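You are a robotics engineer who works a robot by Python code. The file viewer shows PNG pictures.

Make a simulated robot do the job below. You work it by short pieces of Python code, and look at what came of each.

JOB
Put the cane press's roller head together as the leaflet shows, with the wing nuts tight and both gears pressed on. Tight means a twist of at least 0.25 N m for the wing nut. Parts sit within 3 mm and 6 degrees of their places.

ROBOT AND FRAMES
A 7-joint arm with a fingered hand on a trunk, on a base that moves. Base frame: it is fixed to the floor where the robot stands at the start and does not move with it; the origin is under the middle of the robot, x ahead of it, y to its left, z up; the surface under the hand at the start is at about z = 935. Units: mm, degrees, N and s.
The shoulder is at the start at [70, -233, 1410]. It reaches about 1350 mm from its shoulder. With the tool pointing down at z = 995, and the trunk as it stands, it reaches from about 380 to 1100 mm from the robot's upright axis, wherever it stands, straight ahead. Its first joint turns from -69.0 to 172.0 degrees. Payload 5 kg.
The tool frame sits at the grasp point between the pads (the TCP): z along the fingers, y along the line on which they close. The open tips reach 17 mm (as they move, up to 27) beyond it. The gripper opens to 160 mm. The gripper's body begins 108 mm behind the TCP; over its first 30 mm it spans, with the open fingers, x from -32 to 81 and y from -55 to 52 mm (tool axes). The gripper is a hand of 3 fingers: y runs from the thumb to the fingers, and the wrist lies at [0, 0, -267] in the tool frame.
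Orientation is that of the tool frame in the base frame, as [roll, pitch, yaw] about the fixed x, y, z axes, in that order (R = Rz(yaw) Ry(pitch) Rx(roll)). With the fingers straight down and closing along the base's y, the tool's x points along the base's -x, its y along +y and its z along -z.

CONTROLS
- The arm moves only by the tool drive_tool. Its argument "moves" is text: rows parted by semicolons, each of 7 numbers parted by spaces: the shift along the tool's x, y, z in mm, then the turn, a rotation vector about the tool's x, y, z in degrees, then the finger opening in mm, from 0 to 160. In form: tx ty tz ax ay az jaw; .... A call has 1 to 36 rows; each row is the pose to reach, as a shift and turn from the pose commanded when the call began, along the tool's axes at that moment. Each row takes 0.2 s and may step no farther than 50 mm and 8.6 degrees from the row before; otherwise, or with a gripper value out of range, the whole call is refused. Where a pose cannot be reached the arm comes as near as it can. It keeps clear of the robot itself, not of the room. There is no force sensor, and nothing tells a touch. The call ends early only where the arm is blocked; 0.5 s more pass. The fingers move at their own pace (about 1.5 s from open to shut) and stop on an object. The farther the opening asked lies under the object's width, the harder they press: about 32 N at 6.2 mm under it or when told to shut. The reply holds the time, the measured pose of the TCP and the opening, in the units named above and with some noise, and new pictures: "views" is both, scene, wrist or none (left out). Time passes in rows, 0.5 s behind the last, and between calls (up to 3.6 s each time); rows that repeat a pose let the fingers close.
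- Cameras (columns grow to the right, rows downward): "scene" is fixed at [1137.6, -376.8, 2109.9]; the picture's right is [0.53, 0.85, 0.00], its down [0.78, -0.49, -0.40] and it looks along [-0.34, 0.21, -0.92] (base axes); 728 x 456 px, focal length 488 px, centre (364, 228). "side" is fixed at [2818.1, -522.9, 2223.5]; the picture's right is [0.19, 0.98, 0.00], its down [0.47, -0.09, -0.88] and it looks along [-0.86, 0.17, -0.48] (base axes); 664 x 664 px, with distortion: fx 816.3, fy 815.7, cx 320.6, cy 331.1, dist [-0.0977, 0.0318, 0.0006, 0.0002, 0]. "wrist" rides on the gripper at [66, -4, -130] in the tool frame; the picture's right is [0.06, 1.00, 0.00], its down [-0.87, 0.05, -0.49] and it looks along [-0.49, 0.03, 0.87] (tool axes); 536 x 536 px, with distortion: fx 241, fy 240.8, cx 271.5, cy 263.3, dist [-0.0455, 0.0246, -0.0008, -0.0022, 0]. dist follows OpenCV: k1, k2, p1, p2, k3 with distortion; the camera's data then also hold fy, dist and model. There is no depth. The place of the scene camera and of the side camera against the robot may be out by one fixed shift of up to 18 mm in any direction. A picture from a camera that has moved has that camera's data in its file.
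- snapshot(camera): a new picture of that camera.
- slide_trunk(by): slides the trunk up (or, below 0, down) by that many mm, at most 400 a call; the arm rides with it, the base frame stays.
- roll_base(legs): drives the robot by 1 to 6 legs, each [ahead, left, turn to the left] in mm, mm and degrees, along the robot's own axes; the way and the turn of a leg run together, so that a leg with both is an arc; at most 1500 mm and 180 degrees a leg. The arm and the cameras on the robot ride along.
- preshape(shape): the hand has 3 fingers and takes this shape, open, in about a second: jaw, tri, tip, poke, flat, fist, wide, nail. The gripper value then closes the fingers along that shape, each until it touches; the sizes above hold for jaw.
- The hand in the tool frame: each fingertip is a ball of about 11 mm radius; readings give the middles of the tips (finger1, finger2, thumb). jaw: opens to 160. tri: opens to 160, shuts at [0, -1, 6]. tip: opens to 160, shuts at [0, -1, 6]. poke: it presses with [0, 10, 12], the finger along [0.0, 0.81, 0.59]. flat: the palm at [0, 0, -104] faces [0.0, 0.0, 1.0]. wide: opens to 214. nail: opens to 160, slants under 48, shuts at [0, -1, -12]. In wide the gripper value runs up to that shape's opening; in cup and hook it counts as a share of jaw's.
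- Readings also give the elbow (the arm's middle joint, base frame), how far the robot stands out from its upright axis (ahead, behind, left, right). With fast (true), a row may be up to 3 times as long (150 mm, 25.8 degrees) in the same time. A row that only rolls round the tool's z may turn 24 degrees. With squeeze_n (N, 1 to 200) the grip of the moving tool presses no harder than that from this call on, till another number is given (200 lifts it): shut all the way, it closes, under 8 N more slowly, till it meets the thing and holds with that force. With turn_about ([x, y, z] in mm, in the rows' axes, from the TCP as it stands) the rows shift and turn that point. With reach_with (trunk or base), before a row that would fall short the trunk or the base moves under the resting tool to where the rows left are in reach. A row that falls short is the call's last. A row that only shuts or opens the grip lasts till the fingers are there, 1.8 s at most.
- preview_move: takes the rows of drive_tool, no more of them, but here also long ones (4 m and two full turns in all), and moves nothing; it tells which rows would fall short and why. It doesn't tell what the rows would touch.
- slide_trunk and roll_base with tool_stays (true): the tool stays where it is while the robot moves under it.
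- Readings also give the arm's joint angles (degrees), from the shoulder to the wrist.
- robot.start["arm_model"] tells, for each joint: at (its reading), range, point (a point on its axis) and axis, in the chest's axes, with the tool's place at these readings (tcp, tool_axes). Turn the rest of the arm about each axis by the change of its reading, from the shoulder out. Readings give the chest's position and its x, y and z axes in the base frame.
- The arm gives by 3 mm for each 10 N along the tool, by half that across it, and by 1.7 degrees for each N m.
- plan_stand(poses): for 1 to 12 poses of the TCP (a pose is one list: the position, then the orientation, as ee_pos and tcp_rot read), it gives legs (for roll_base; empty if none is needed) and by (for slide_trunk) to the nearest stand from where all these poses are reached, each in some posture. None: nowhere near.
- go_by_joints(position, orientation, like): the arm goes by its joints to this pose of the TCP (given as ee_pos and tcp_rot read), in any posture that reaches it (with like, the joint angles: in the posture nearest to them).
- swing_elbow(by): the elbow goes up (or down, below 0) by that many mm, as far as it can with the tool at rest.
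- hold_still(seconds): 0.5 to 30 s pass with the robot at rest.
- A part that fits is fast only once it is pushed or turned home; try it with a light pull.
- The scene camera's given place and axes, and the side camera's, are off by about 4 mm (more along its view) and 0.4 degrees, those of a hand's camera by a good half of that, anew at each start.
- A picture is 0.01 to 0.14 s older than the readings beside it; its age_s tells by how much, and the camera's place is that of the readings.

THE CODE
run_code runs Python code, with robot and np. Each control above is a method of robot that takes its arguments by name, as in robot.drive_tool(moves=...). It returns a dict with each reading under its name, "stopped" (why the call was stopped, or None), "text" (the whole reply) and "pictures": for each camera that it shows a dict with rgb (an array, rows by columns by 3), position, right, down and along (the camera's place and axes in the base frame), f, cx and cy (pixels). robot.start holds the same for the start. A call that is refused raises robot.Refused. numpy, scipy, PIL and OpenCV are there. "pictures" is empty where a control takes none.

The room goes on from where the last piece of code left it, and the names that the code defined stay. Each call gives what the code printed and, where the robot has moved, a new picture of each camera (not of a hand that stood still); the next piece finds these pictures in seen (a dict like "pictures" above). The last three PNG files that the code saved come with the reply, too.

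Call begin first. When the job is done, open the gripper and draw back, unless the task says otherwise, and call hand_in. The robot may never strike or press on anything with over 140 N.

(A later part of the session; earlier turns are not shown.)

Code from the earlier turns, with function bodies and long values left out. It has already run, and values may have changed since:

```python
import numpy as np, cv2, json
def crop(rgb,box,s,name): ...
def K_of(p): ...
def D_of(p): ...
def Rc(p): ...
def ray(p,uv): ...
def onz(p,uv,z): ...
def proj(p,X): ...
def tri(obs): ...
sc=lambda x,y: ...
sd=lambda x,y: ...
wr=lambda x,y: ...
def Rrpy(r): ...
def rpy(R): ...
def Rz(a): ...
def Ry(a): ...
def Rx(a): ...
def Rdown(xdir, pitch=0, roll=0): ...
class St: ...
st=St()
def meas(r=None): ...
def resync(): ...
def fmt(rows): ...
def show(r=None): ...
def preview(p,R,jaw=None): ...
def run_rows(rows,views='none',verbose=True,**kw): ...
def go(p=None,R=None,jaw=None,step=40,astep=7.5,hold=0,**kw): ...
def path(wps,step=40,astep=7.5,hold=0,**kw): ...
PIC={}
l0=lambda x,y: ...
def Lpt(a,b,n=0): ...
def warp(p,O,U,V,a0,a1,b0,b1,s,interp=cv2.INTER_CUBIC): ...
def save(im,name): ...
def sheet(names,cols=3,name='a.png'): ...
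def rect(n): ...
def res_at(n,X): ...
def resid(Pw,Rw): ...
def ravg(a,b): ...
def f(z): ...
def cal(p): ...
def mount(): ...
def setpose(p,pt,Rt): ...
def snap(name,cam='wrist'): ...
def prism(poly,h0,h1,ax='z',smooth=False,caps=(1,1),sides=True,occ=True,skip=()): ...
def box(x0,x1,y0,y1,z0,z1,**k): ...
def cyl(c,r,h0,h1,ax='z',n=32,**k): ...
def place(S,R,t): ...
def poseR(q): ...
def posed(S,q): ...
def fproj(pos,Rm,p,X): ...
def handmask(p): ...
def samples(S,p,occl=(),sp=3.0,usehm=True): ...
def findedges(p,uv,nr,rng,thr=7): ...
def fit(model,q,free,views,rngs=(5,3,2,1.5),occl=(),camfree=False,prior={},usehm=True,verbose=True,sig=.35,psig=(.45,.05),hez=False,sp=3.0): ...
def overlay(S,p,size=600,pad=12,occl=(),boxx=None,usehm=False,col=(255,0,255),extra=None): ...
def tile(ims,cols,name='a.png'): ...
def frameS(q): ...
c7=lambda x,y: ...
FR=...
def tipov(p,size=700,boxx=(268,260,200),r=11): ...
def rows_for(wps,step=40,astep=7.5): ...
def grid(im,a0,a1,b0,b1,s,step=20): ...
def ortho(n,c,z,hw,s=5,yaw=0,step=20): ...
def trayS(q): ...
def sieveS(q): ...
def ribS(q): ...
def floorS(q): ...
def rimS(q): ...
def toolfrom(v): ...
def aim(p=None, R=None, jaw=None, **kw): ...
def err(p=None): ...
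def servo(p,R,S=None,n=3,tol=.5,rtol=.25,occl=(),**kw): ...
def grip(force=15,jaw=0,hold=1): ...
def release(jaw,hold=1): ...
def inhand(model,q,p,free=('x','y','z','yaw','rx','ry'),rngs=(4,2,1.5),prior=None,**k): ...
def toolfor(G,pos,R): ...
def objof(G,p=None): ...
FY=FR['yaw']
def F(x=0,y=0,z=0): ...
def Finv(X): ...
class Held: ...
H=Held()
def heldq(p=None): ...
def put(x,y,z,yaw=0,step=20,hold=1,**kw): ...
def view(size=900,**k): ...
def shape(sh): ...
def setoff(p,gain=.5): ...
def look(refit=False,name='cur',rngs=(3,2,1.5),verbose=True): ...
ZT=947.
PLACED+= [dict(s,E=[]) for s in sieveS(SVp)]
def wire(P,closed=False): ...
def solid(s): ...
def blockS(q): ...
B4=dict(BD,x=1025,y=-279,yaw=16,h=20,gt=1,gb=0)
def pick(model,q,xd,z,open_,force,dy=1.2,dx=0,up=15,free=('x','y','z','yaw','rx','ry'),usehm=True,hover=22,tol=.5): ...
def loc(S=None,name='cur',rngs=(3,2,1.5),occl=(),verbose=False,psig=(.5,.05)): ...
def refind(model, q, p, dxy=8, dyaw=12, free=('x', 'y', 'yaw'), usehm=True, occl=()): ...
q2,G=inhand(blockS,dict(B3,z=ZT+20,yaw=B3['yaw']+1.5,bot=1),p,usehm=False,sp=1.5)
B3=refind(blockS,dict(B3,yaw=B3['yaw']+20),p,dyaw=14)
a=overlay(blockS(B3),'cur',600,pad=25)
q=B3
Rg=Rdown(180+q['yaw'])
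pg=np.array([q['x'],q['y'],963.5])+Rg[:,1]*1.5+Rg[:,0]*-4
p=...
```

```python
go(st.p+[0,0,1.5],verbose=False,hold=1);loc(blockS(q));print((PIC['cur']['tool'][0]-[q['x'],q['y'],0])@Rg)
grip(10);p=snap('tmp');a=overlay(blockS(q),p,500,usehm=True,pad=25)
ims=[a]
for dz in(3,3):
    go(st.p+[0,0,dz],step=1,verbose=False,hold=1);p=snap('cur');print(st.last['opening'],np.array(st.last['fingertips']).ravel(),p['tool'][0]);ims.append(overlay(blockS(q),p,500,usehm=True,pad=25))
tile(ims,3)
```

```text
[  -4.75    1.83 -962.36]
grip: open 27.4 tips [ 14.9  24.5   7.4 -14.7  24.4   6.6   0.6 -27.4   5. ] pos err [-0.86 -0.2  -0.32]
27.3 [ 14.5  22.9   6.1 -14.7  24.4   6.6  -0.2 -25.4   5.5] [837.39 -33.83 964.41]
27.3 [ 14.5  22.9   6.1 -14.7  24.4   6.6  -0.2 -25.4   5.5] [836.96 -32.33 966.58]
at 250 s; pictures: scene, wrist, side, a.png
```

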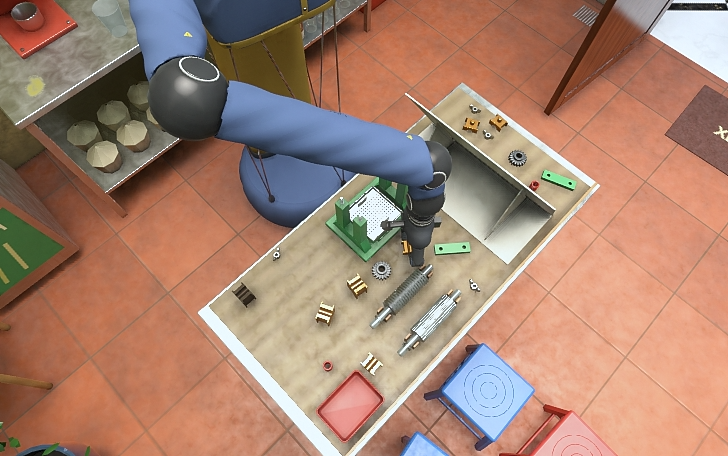

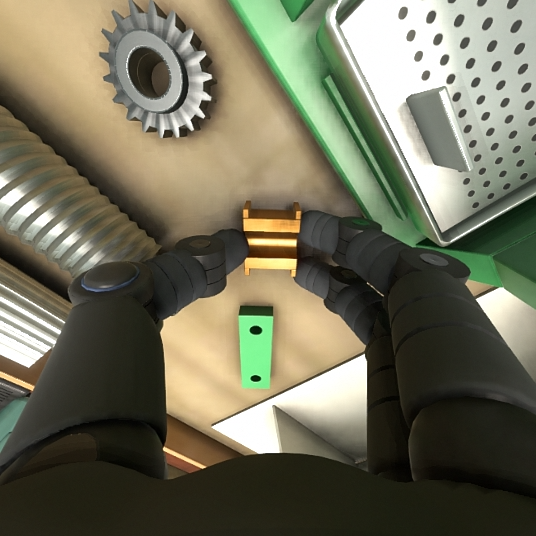

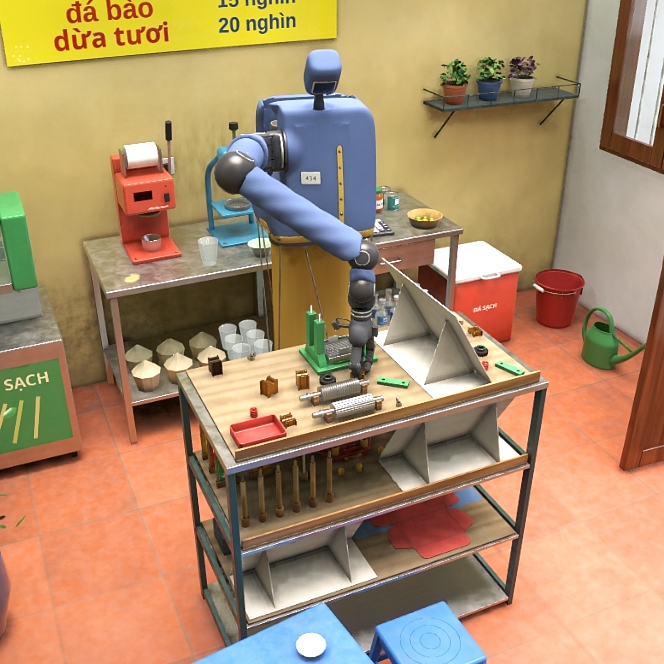

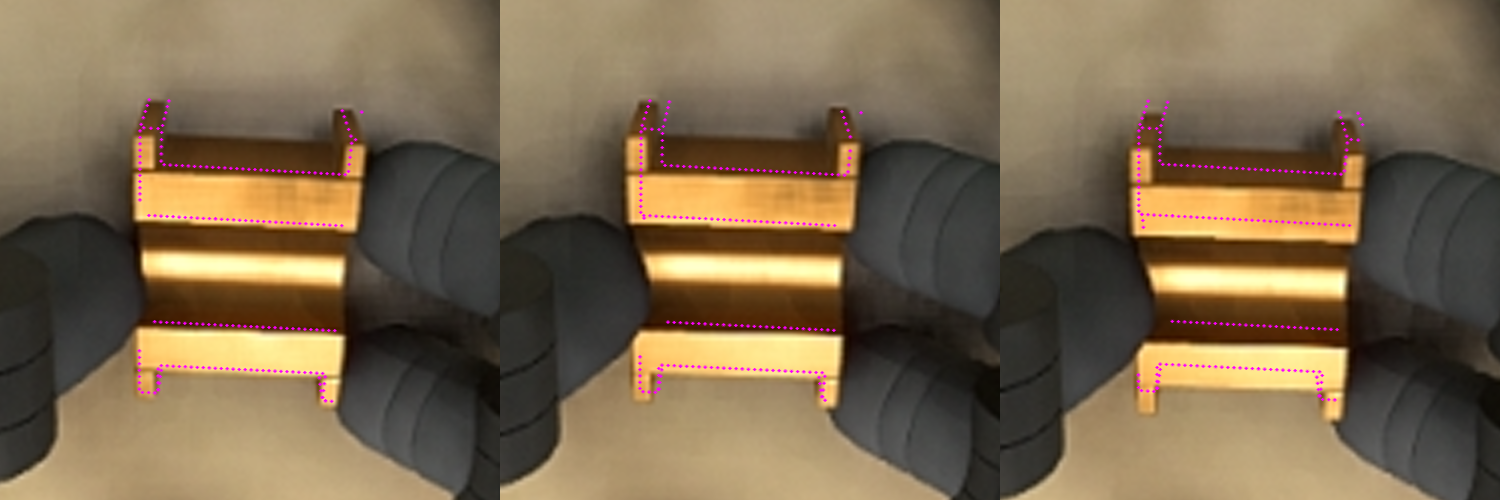

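```python
go(st.p+[0,0,8],step=3,verbose=False,hold=1);p=loc(None)
q2,G=inhand(blockS,dict(B3,x=B3['x']+.5,z=ZT+11,bot=1),p,usehm=False,sp=1.5,prior=dict(x=3,y=3,z=2,yaw=3,rx=4,ry=3));print(G[0],st.last['opening']);a=overlay(blockS(q2),p,600,pad=15)
st.last=robot.hold_still(seconds=4);p=loc(None)
q2,G=inhand(blockS,q2,p,usehm=False,sp=1.5);print(G[0],st.last['opening'])
H.model=blockS;H.dims=dict(B3,bot=1);H.G=G;H.usehm=False
tile([a,overlay(blockS(q2),p,600,pad=15)],2)
```

```text
n 305 med 0.29 x=836.63(0.13) y=-38.60(0.21) z=959.97(0.30) yaw=62.45(0.16) rx=0.60(0.49) ry=-0.37(0.39) 
[ 4.54 -1.22 15.65] 27.1
n 295 med 0.28 x=836.59(0.13) y=-38.55(0.21) z=959.57(0.31) yaw=62.53(0.16) rx=0.39(0.48) ry=0.13(0.39) 
[ 4.53 -1.18 15.89] 27.2
at 255 s; pictures: scene, wrist, side, a.png
```

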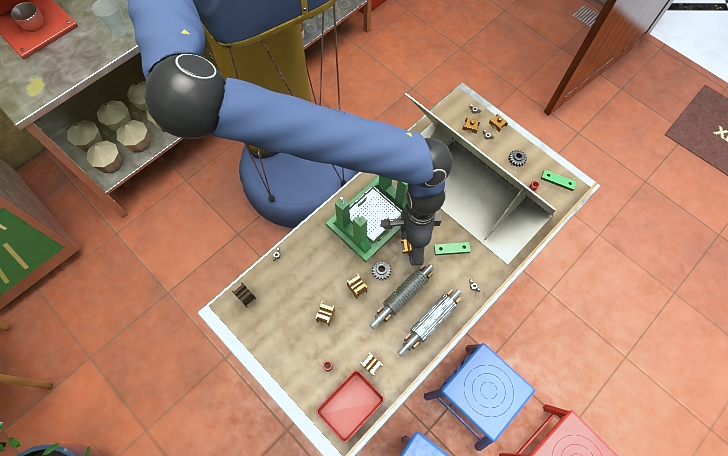

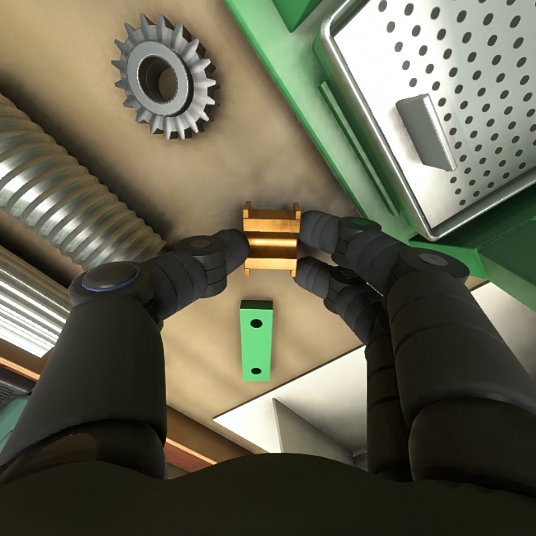

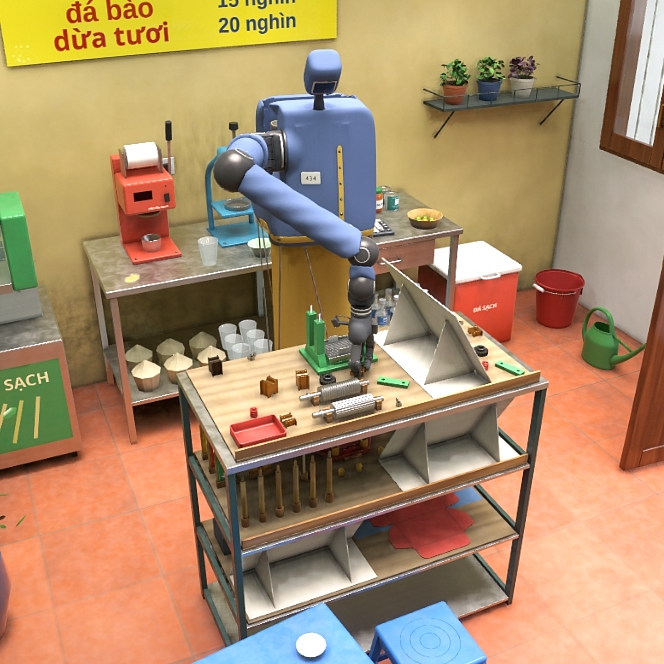

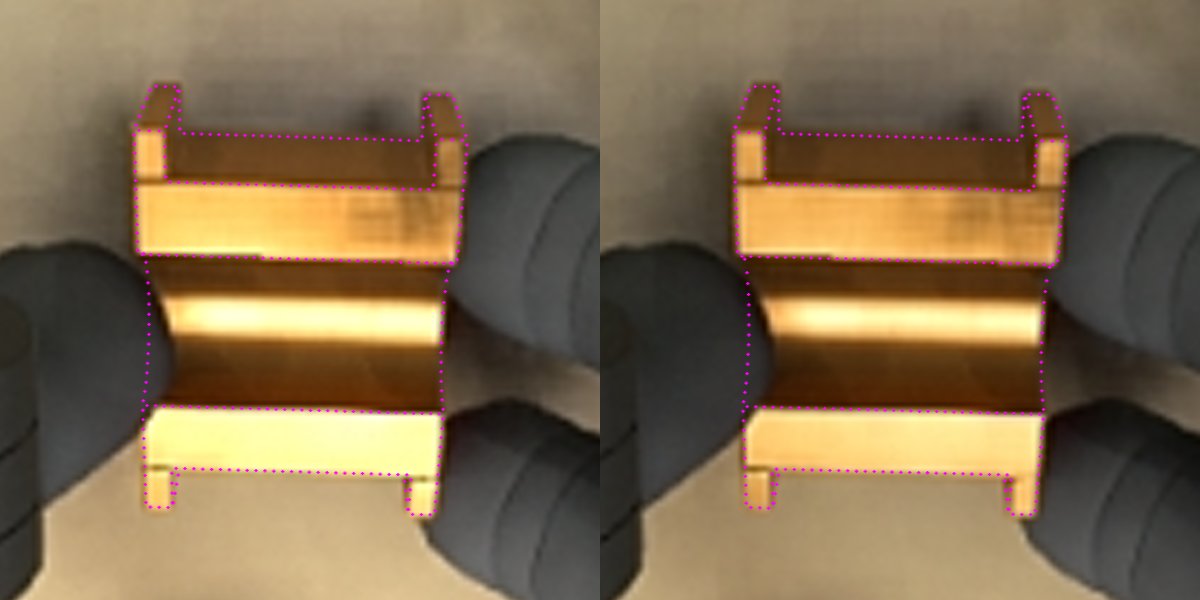

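```python
go(st.p+[0,0,30],step=6,verbose=False);go(st.p+[0,0,155],step=15,verbose=False);print(st.last['opening'])
put(0,75,185,0,step=12,astep=4);look(True)
put(0,75,160,0,step=8);look(True)
put(0,75,150,0,step=4);look(True)
put(0,75,148,0,step=4);look(True)
tile([view(boxx=(268,240,90))],1)
```

```text
27.2
 part [ -1.85  75.15 184.05] yaw 0.38 tilt [-0.15 -0.15] | G [ 4.49 -1.22 15.88] off [-2.34 -1.35 -1.3 ] open 27.0
 part [  1.18  74.18 159.68] yaw 0.01 tilt [-0.34 -0.63] | G [ 4.54 -1.63 15.79] off [-1.1  -1.82 -1.7 ] open 25.2
 part [ -0.55  75.24 150.13] yaw 0.09 tilt [-0.34 -0.35] | G [ 4.56 -1.61 15.74] off [-1.73 -1.6  -1.59] open 25.2
 part [  0.36  75.26 148.46] yaw 0.19 tilt [ 0.13 -0.28] | G [ 4.56 -1.59 15.76] off [-1.33 -1.39 -1.11] open 25.2
at 266 s; pictures: scene, wrist, side, a.png
```

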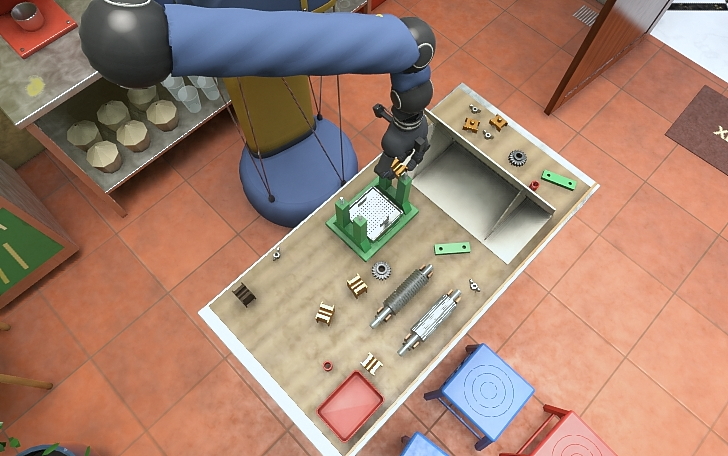

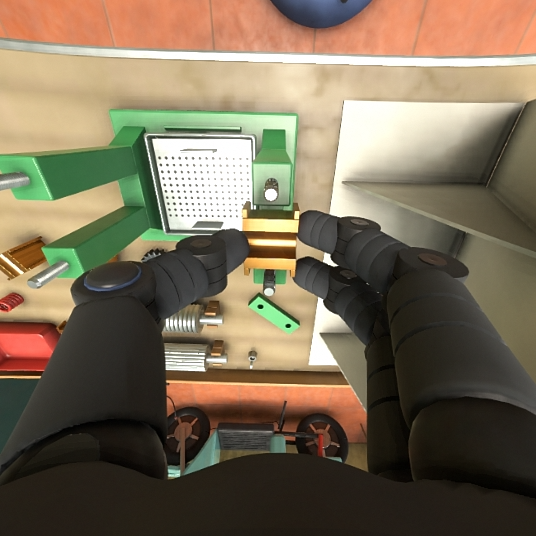

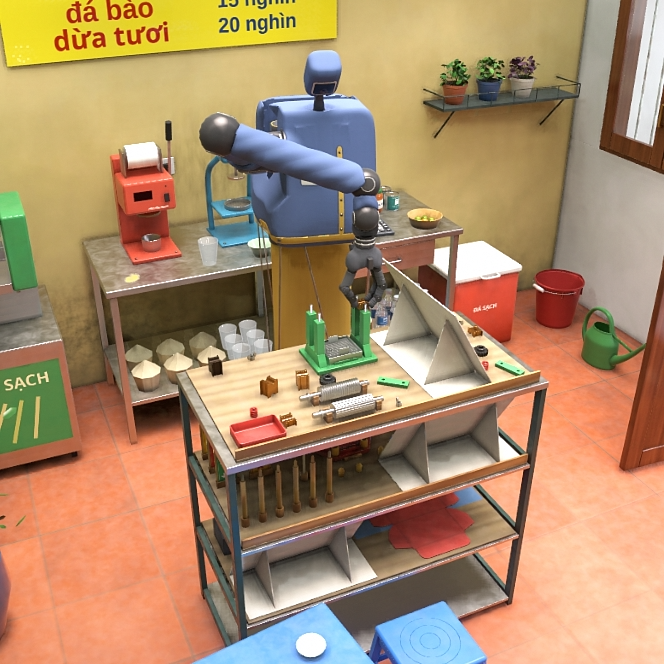

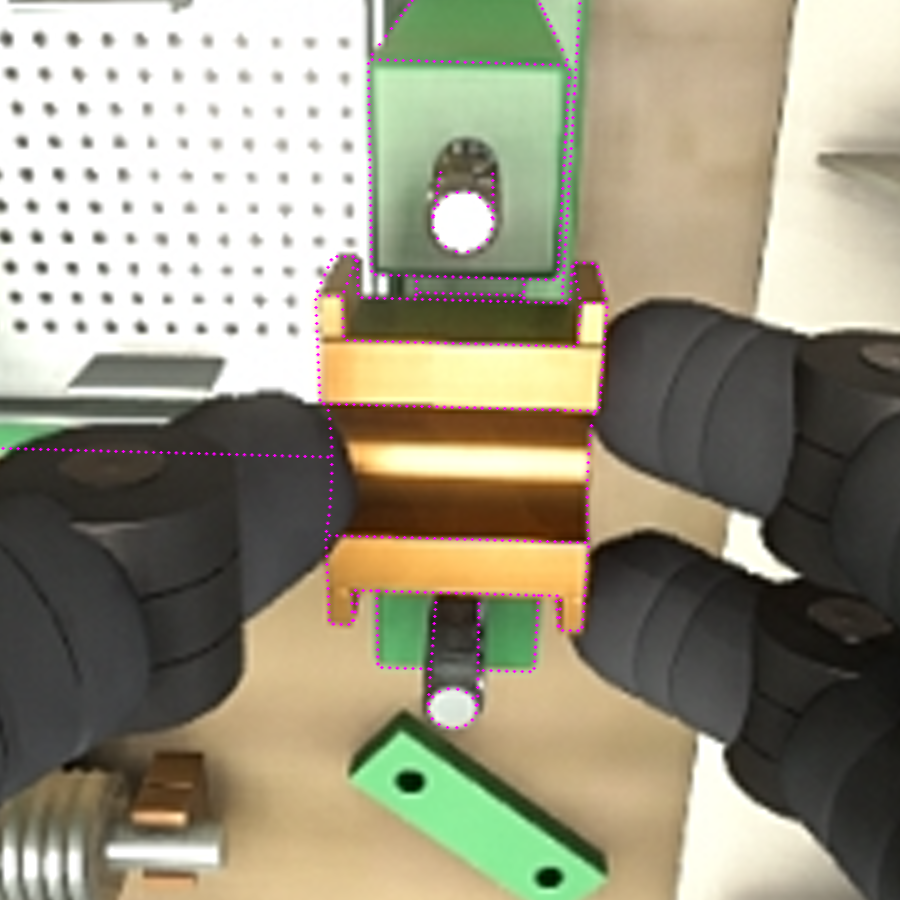

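```python
def descend(x,y,zs,yaw=0,refit=True,tol=.5,step=3,zerr=2.2):
    for z in zs:
        put(x,y,z,yaw,step=step);look(refit)
        if st.fail: return False
        if H.loc[2]-z>zerr or np.abs(H.tilt).max()>3: print('held up?');return False
        if max(abs(H.loc[0]-x),abs(H.loc[1]-y))>tol: put(x,y,z,yaw,step=step);look(refit)
    return True
ok=descend(0,75.15,[145.5,142,138,132,124])
tile([view(boxx=(268,240,90))],1)
```

```text
part [ -0.14  75.16 145.48] yaw 0.12 tilt [0.25 0.27] | G [ 4.67 -1.55 15.64] off [-1.34 -1.3  -1.29] open 25.2
 part [ -0.09  74.72 141.4 ] yaw 0.18 tilt [-0.34 -0.25] | G [ 4.47 -1.51 15.87] off [-1.66 -1.78 -1.64] open 25.2
 part [  0.55  74.96 138.4 ] yaw -0.18 tilt [ 0.1  -0.14] | G [ 4.48 -1.52 15.97] off [-1.07 -2.   -1.14] open 25.2
 part [  0.16  75.31 137.45] yaw -0.08 tilt [-0.15 -0.22] | G [ 4.29 -1.52 16.07] off [-1.07 -1.88 -1.58] open 25.2
 part [ -0.5   75.77 132.05] yaw 0.15 tilt [0.11 0.09] | G [ 4.35 -1.37 15.73] off [-1.56 -1.49 -1.86] open 26.8
 part [ -0.13  75.29 132.06] yaw 0.12 tilt [0.16 0.07] | G [ 4.3  -1.25 15.85] off [-1.72 -1.42 -1.69] open 26.8
 part [ -0.36  75.32 124.01] yaw 0.19 tilt [-0.06  0.05] | G [ 4.13 -1.3  15.89] off [-2.2  -1.16 -1.65] open 26.8
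at 272 s; pictures: scene, wrist, side, a.png
```

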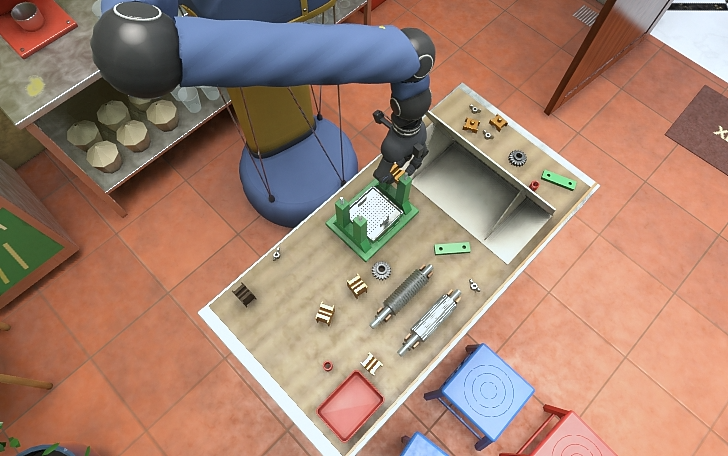

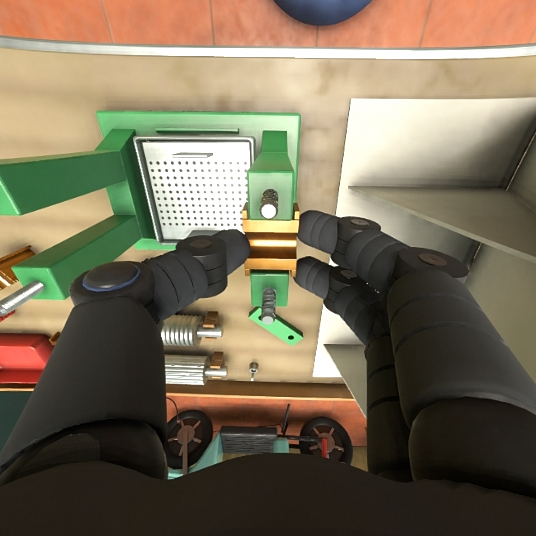

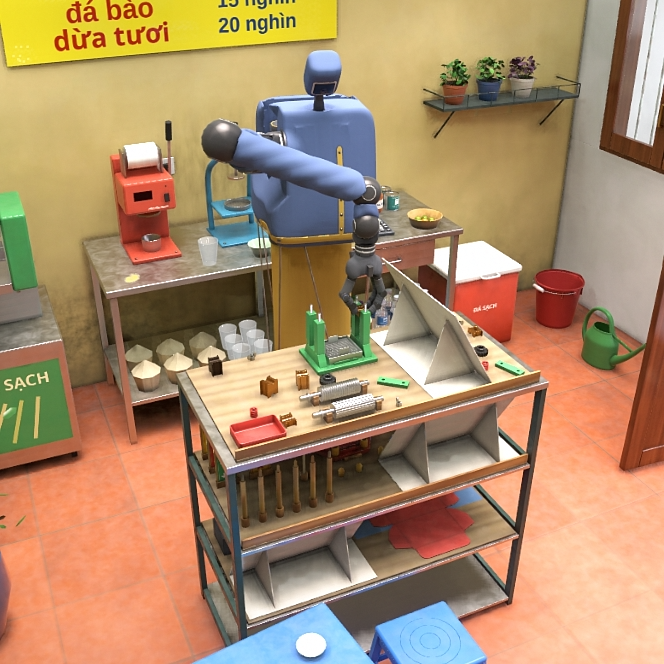

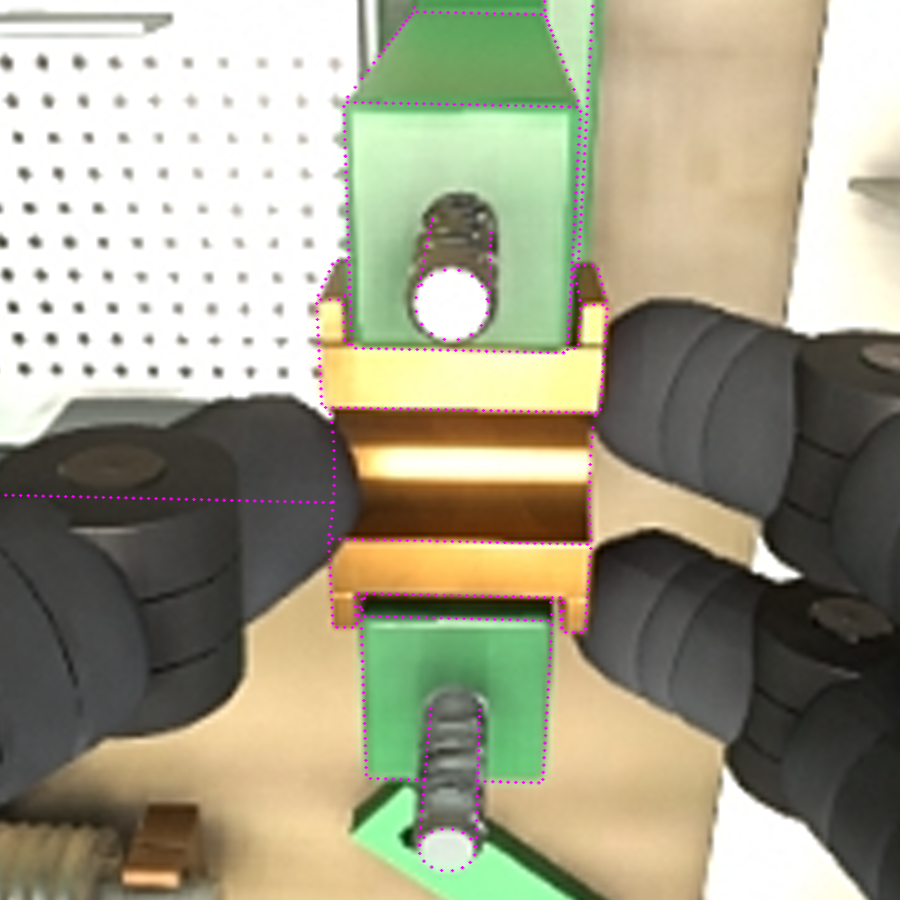

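```python
ok=descend(0,75.15,[114,104,94,84,74,64,56,51,48],tol=.7,step=4)
tile([view(boxx=(268,268,268))],1)
```

```text
part [  0.77  74.83 114.17] yaw 0.33 tilt [-0.09 -0.06] | G [ 4.   -1.22 16.24] off [-1.59 -1.52 -1.13] open 26.7
 part [ -0.21  75.61 113.28] yaw -0.03 tilt [-0.17  0.05] | G [ 3.85 -1.31 16.23] off [-1.95 -0.99 -1.85] open 26.7
 part [  0.99  75.52 103.66] yaw 0.07 tilt [0.01 0.2 ] | G [ 3.54 -1.37 16.72] off [-1.31 -0.54 -1.69] open 26.7
 part [  0.06  74.52 103.45] yaw 0.63 tilt [-0.15  0.39] | G [ 3.35 -1.55 16.73] off [-1.44 -0.91 -2.24] open 26.7
 part [ 0.15 75.02 94.55] yaw 0.66 tilt [ 0.06 -0.48] | G [ 2.85 -2.03 17.07] off [-1.77 -0.48 -1.36] open 26.0
 part [ 0.6  74.85 85.03] yaw 0.01 tilt [ 0.21 -0.36] | G [ 2.56 -1.92 17.3 ] off [-1.44 -0.81 -0.11] open 25.4
 part [-0.26 74.89 73.07] yaw -0.52 tilt [ 0.02 -0.26] | G [ 2.37 -1.84 17.07] off [-1.88 -1.18 -1.27] open 25.1
 part [ 0.46 74.87 63.5 ] yaw -0.15 tilt [ 0.06 -0.33] | G [ 2.37 -1.84 17.07] off [-1.39 -1.57 -1.76] open 25.3
 part [-0.13 75.   56.42] yaw 0.22 tilt [-0.26 -0.03] | G [ 2.37 -1.84 17.07] off [-1.61 -1.72 -1.33] open 25.1
 part [-0.2  75.12 50.28] yaw 0.11 tilt [0.14 0.1 ] | G [ 2.37 -1.84 17.07] off [-1.77 -1.71 -2.06] open 25.6
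 part [ 0.02 75.2  48.86] yaw 0.11 tilt [0.15 0.06] | G [ 2.37 -1.84 17.07] off [-1.71 -1.63 -1.21] open 25.6
at 281 s; pictures: scene, wrist, side, a.png
```

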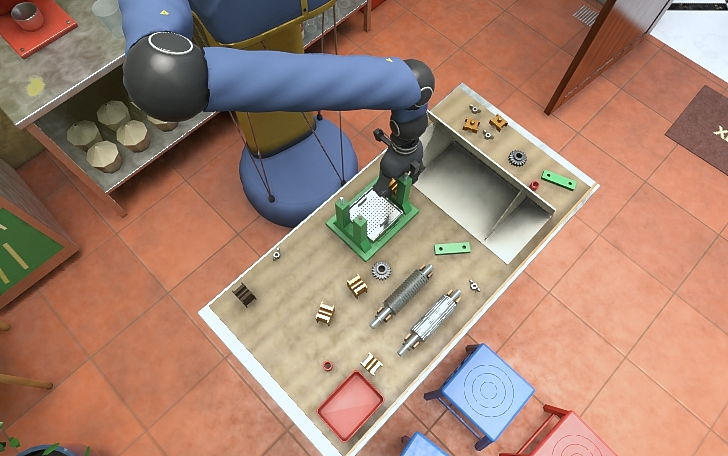

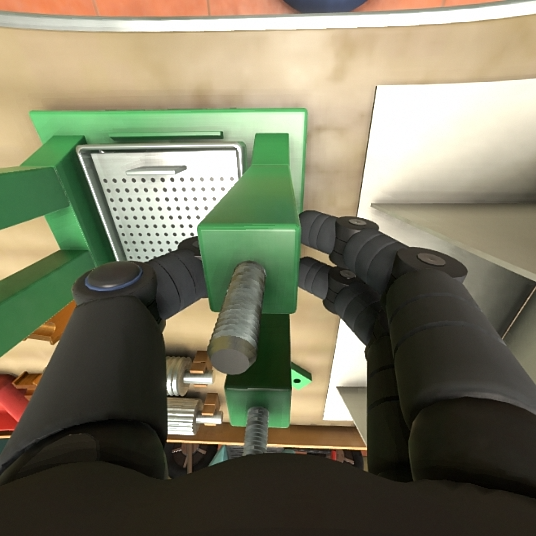

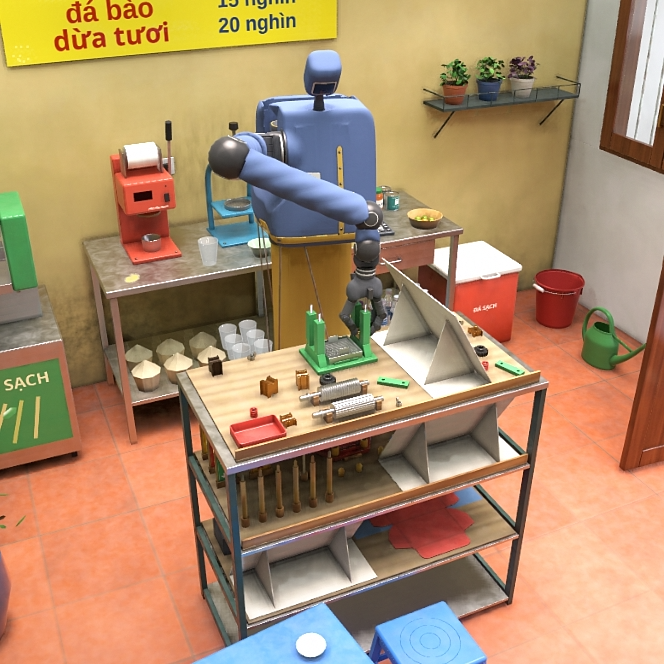

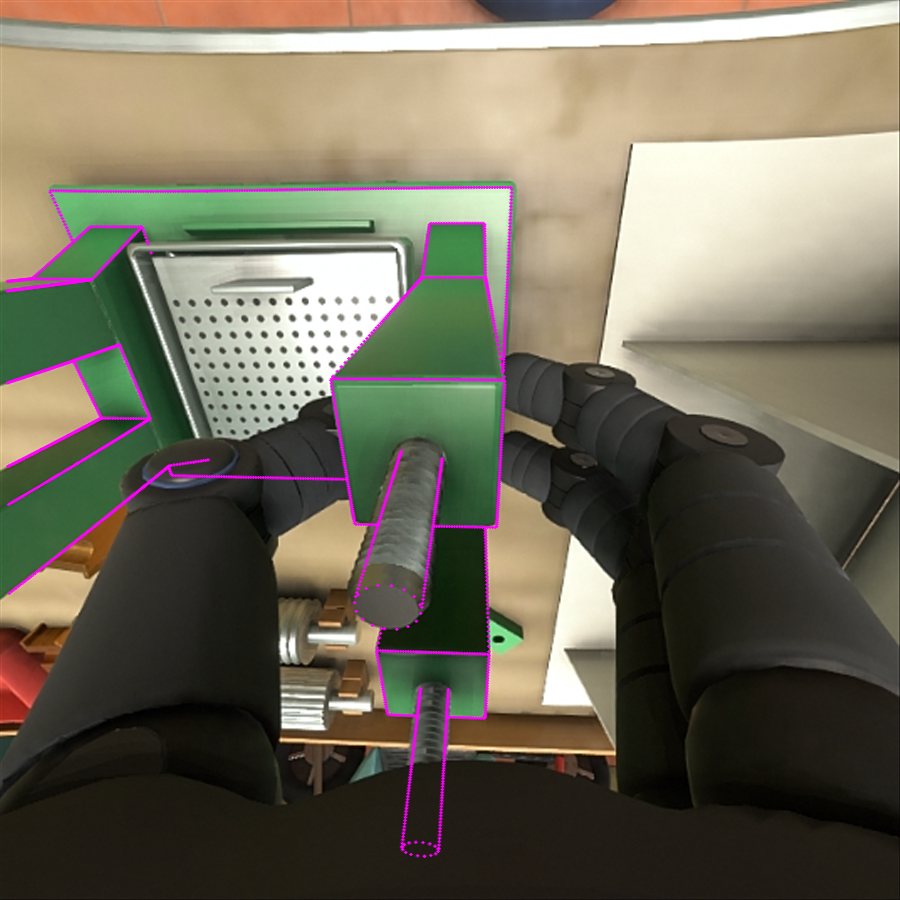

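```python
release(50);H.model=None
go(st.p+[0,0,60],step=10,verbose=False);look();go(st.p+[0,0,70],step=20,verbose=False);look()
aim(F(50,60,196),verbose=False,hold=1);p=look()
def fq(q,x,y,z,yaw=0):
    X=F(x,y,z);return dict(q,x=X[0],y=X[1],z=X[2],yaw=FY+yaw,rx=0,ry=0)
def rel(q): return Finv([q['x'],q['y'],q['z']]),round((q['yaw']-FY+180)%360-180,2),round(q.get('rx',0),2),round(q.get('ry',0),2)
q=fit(blockS,fq(B3,0,75,36),['x','y','z','yaw'],[p],rngs=(3,2,1.5),occl=frameS(FR),sp=1.5,prior=dict(x=1,y=1,z=3,yaw=2));print(rel(q))
tile([overlay(blockS(q),p,700,occl=frameS(FR),pad=25)],1)
```

```text
release: open 49.7
 tool in frame [  3.51  76.59 125.4 ] vis-read [-0.44 -0.03 -0.94] off [-0.85 -2.6  -1.63]
 tool in frame [  2.06  78.96 194.32] vis-read [-0.44  0.3   0.5 ] off [-2.3  -0.23 -2.71]
 tool in frame [ 49.    58.28 198.9 ] vis-read [-0.88 -0.34 -0.21] off [-3.3  -1.95  0.19]
n 133 med 0.21 x=697.46(0.09) y=0.81(0.12) z=998.09(1.13) yaw=12.79(0.32) 
(array([ 0.27, 75.85, 37.14]), 0.15, 0, 0)
at 286 s; pictures: scene, wrist, side, a.png
```

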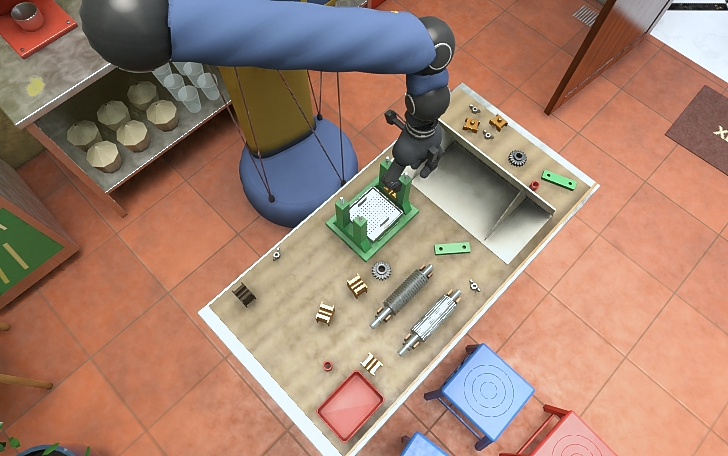

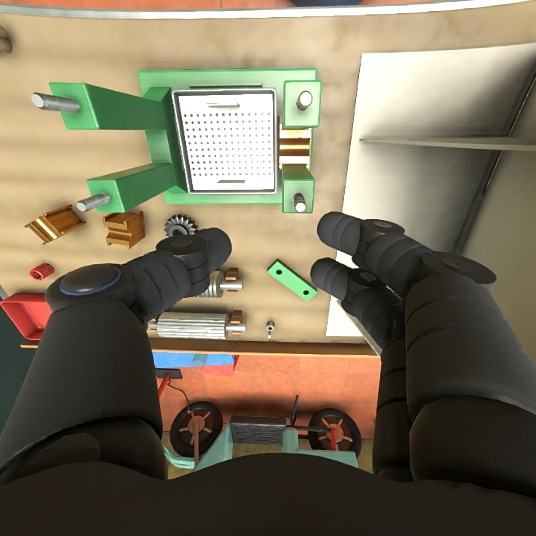

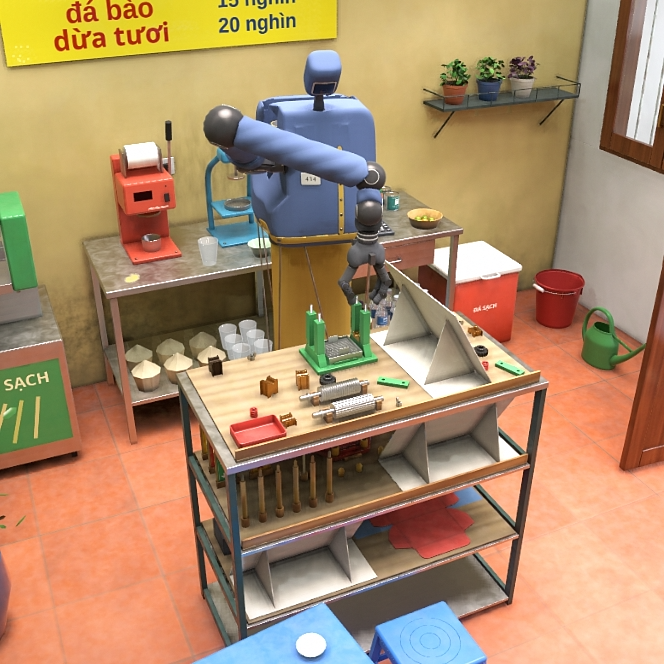

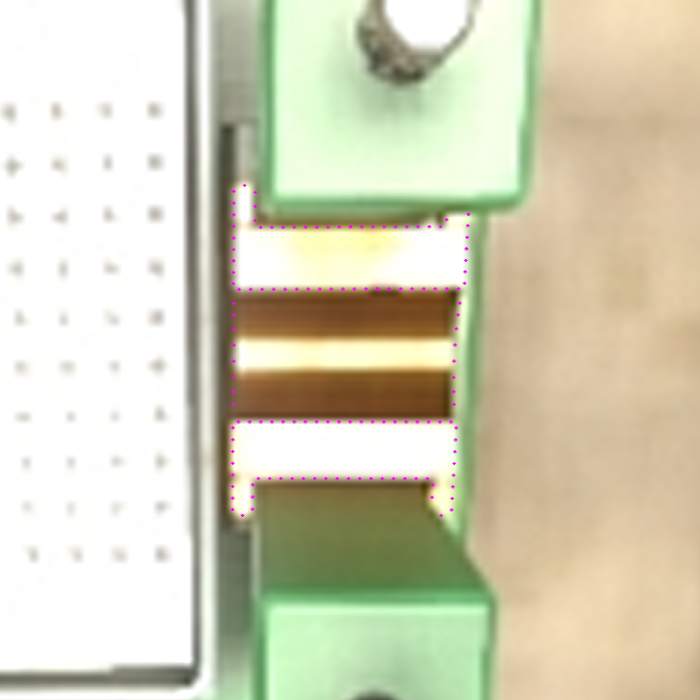

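```python
PLACED+=[solid(s) for s in blockS(fq(B3,0,75.5,36)) if s['occ']]
go([900,-200,1160],Rdown(196),verbose=False)
go([1030,-275,1060],Rdown(196),hold=1);p=loc(None,'B4a')
B4=refind(blockS,B4,p,dxy=4,dyaw=4)
tile([ortho('B4a',(B4['x'],B4['y']),963,110,4.5,B4['yaw'])],1)
```

```text
t 289.7 pos [1029.3 -276.7 1059.6] err [-0.7 -1.7 -0.4] rerr [ 0.12 -0.07  0.  ] open 50.0 q [ 104.1   17.  -130.8   51.8  -68.    32.6   20.3] stop None
n 120 med 0.21 x=1026.22(0.08) y=-278.41(0.08) yaw=15.64(0.28)
at 290 s; pictures: scene, wrist, side, a.png
```

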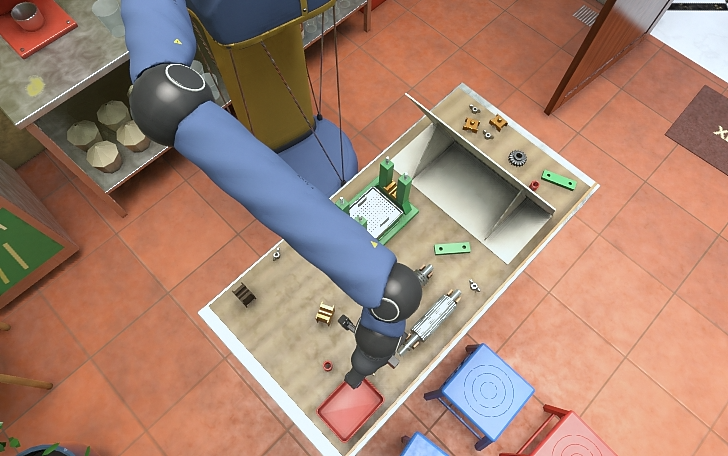

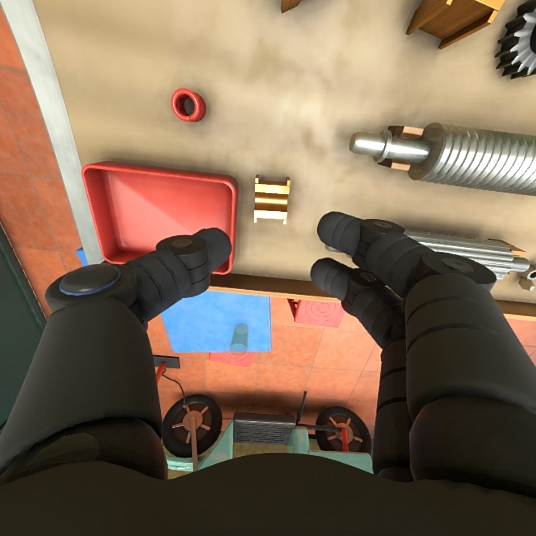

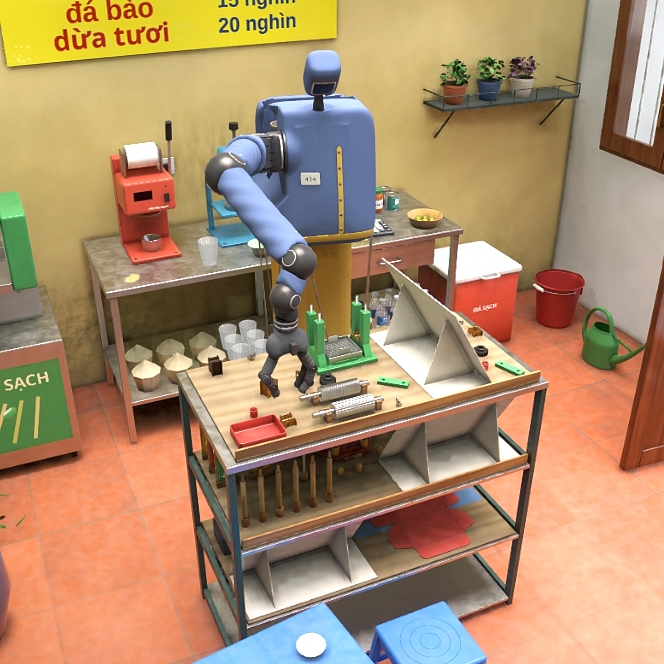

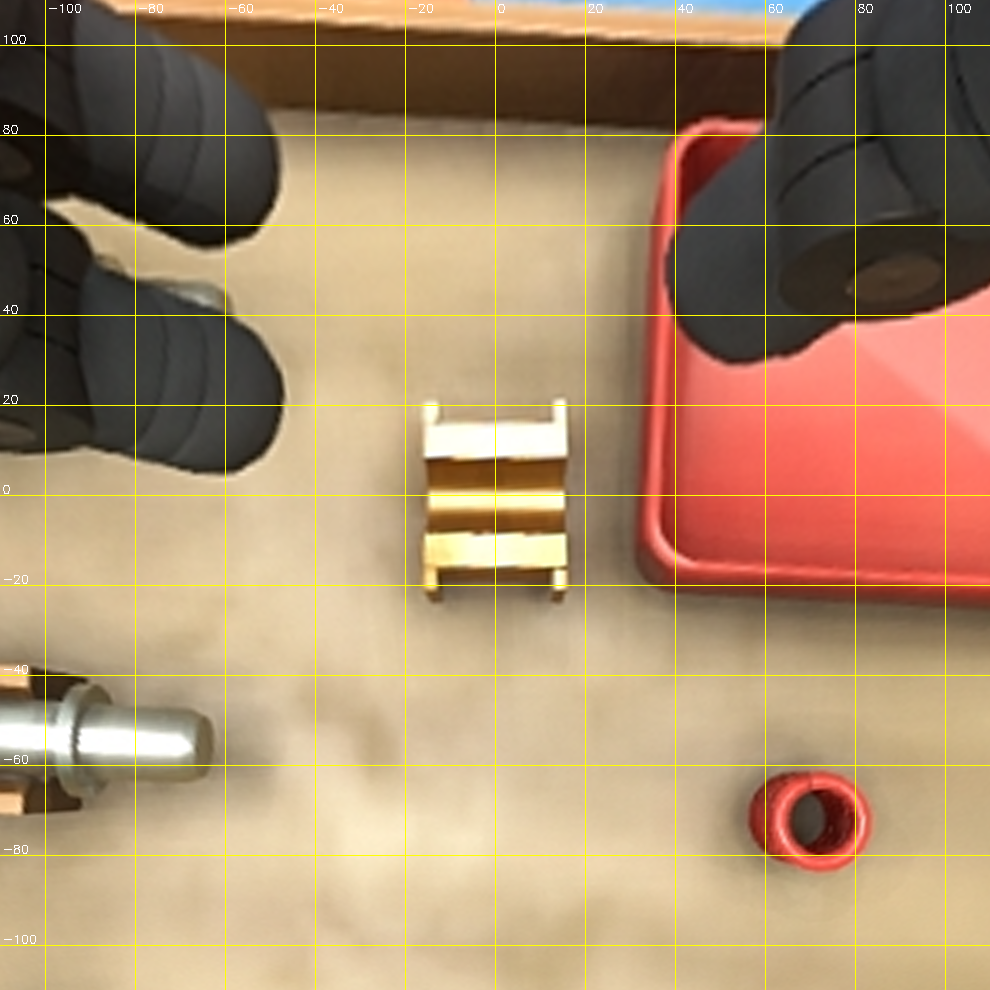

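```python
def pick(model,q,xd,z,open_,force,dy=1.2,dx=0,up=15,free=('x','y','z','yaw','rx','ry'),usehm=False,hover=24,tol=.5,R=None,prior=None,occl=()):
    Rg=Rdown(xd) if R is None else R;pg=np.array([q['x'],q['y'],z])+Rg[:,1]*dy+Rg[:,0]*dx
    servo(pg+[0,0,hover],Rg,model(q),n=1,jaw=open_,occl=occl)
    if np.abs(err()[:2]).max()>1.5: servo(pg+[0,0,hover-3],Rg,model(q),n=1,occl=occl)
    servo(pg+[0,0,4],Rg,model(q),n=1,step=8,occl=occl)
    servo(pg,Rg,model(q),n=3,step=4,tol=tol,rtol=.6,occl=occl)
    a=overlay(model(q),'cur',600,usehm=True,pad=25);z0=PIC['cur']['tool'][0][2]
    grip(force)
    go(st.p+[0,0,6],step=1.5,verbose=False);go(st.p+[0,0,up-6],step=4,verbose=False,hold=1);p=loc(None)
    q=dict(q,bot=1)
    q2,G=inhand(model,dict(q,z=q['z']+p['tool'][0][2]-z0),p,free,usehm=usehm,sp=1.5,prior=prior);print('G',G[0],'open',st.last['opening'])
    H.model=model;H.dims=q;H.G=G;H.usehm=usehm;H.free=free
    tile([a,overlay(model(q2),'cur',600,usehm=usehm,pad=25)],2)
aim([B4['x'],B4['y'],1040],Rdown(270+B4['yaw']),jaw=58,verbose=False);loc(blockS(B4))
pick(blockS,B4,270+B4['yaw'],963.3,58,10,dy=3.7,dx=-.3,tol=.4)
```

```text
err [ 0.18 -0.09 -0.46  0.01 -0.03 -0.27]
 err [-1.41  3.35  0.99  0.14  0.03  0.28]
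 err [ 1.12 -2.25 -0.72  0.13  0.02  0.19]
 err [-0.22 -0.14  0.27  0.09 -0.01  0.22]
grip: open 33.5 tips [ 15.5  26.7   5.7 -15.   27.3   6.4   0.8 -27.7   4.1] pos err [ 0.43  0.41 -1.2 ]
n 299 med 0.25 x=1023.38(0.13) y=-279.01(0.19) z=963.09(0.29) yaw=16.74(0.18) rx=-0.03(0.36) ry=-0.20(0.44) 
G [ 0.48 -2.22 16.36] open 33.5
at 300 s; pictures: scene, wrist, side, a.png
```

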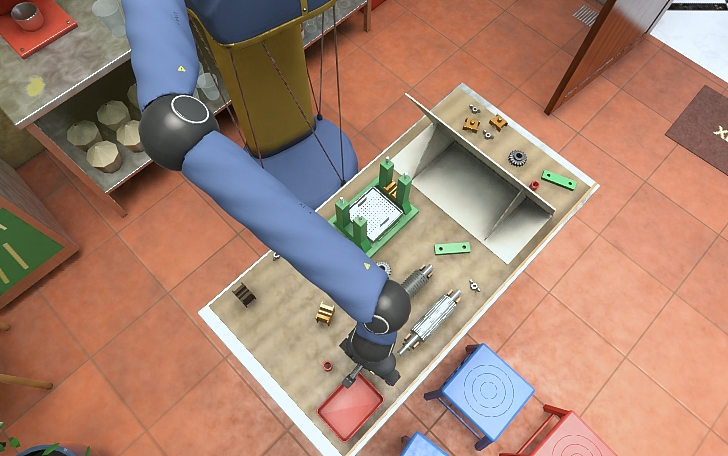

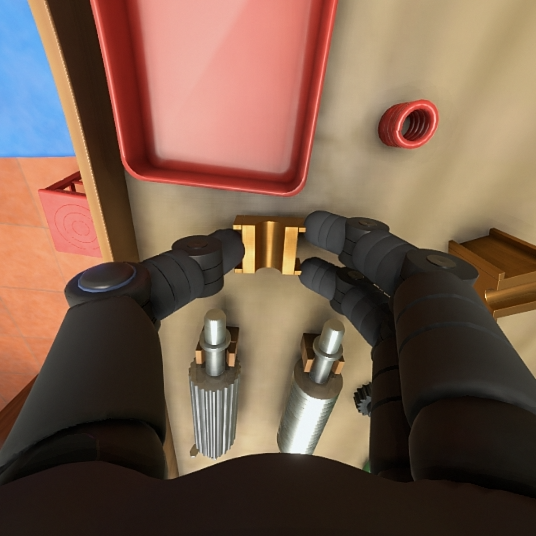

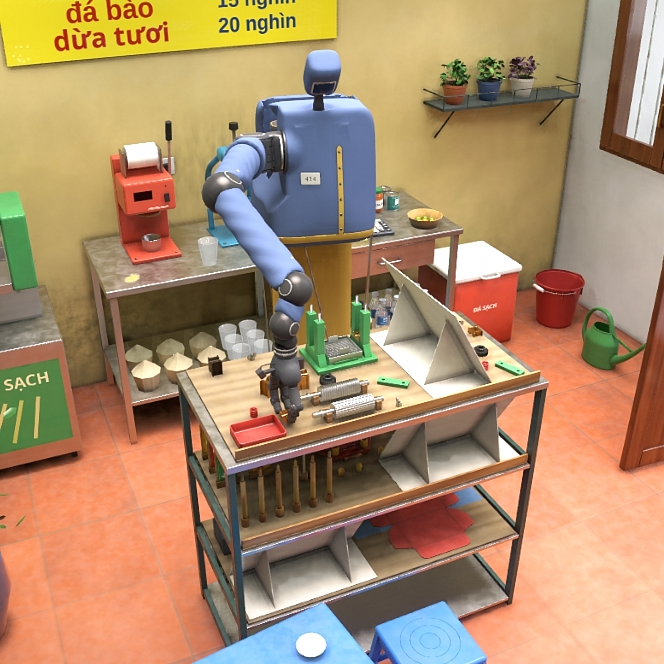

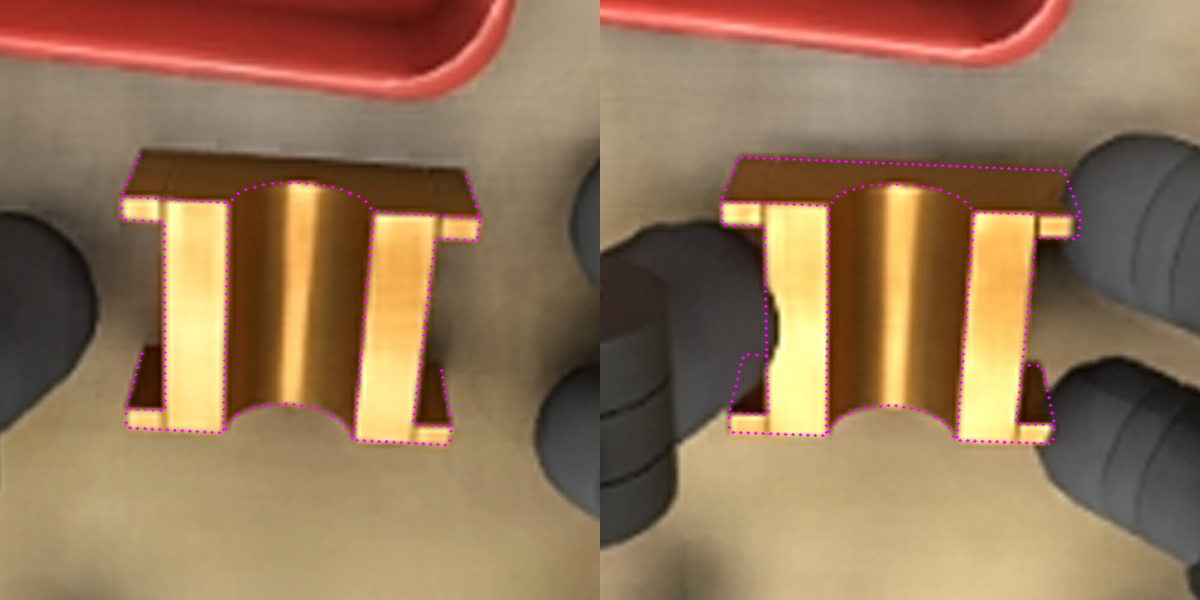

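```python
def setdown(x,y,yaw,zc=1025,open_=58,z=None):
    z=ZT if z is None else z
    q=heldq();aim(*toolfor(H.G,[q['x'],q['y'],zc],poseR(q)),step=15,verbose=False)
    aim(*toolfor(H.G,[x,y,zc],Rz(yaw)),step=20,astep=5,verbose=False);loc()
    aim(*toolfor(H.G,[x,y,z+8],Rz(yaw)),step=12,verbose=False,hold=1);loc()
    aim(*toolfor(H.G,[x,y,z+2.5],Rz(yaw)),step=4,verbose=False,hold=1);loc()
    aim(*toolfor(H.G,[x,y,z+.2],Rz(yaw)),step=2,verbose=False,hold=1);loc();q=heldq();print('set at',q['x'],q['y'],q['z'],st.last['opening'])
    release(open_);H.model=None;go(st.p+[0,0,50],step=15,verbose=False);return dict(q,z=z,rx=0,ry=0,bot=0)
B4=setdown(775,-330,13)
aim([775,-330,1010],Rdown(193),jaw=46,verbose=False);p=loc();B4=refind(blockS,B4,p,dxy=3,dyaw=4)
pick(blockS,B4,180+B4['yaw'],962.5,46,10,dy=1.6,dx=-4.5,tol=.45)
```

```text
set at 774.9011736152777 -329.7755613477809 946.7606777764043 33.5
release: open 57.6
n 148 med 0.22 x=776.47(0.06) y=-329.79(0.07) yaw=13.45(0.22) 
 err [-0.63  0.78  0.82  0.12 -0.12 -0.29]
 err [ 0.45 -0.79 -0.32 -0.09  0.34  0.02]
 err [ 0.29  0.01  0.08 -0.08  0.31  0.04]
grip: open 32.4 tips [ 15.   25.3   5.1 -14.7  23.1   5.6  -0.1 -28.2   4.8] pos err [ 0.27 -1.01 -0.25]
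n 300 med 0.27 x=776.31(0.21) y=-330.29(0.14) z=960.20(0.31) yaw=15.14(0.16) rx=0.06(0.47) ry=-0.16(0.41) 
G [ 4.1  -2.15 16.15] open 28.4
at 320 s; pictures: scene, wrist, side, a.png
```

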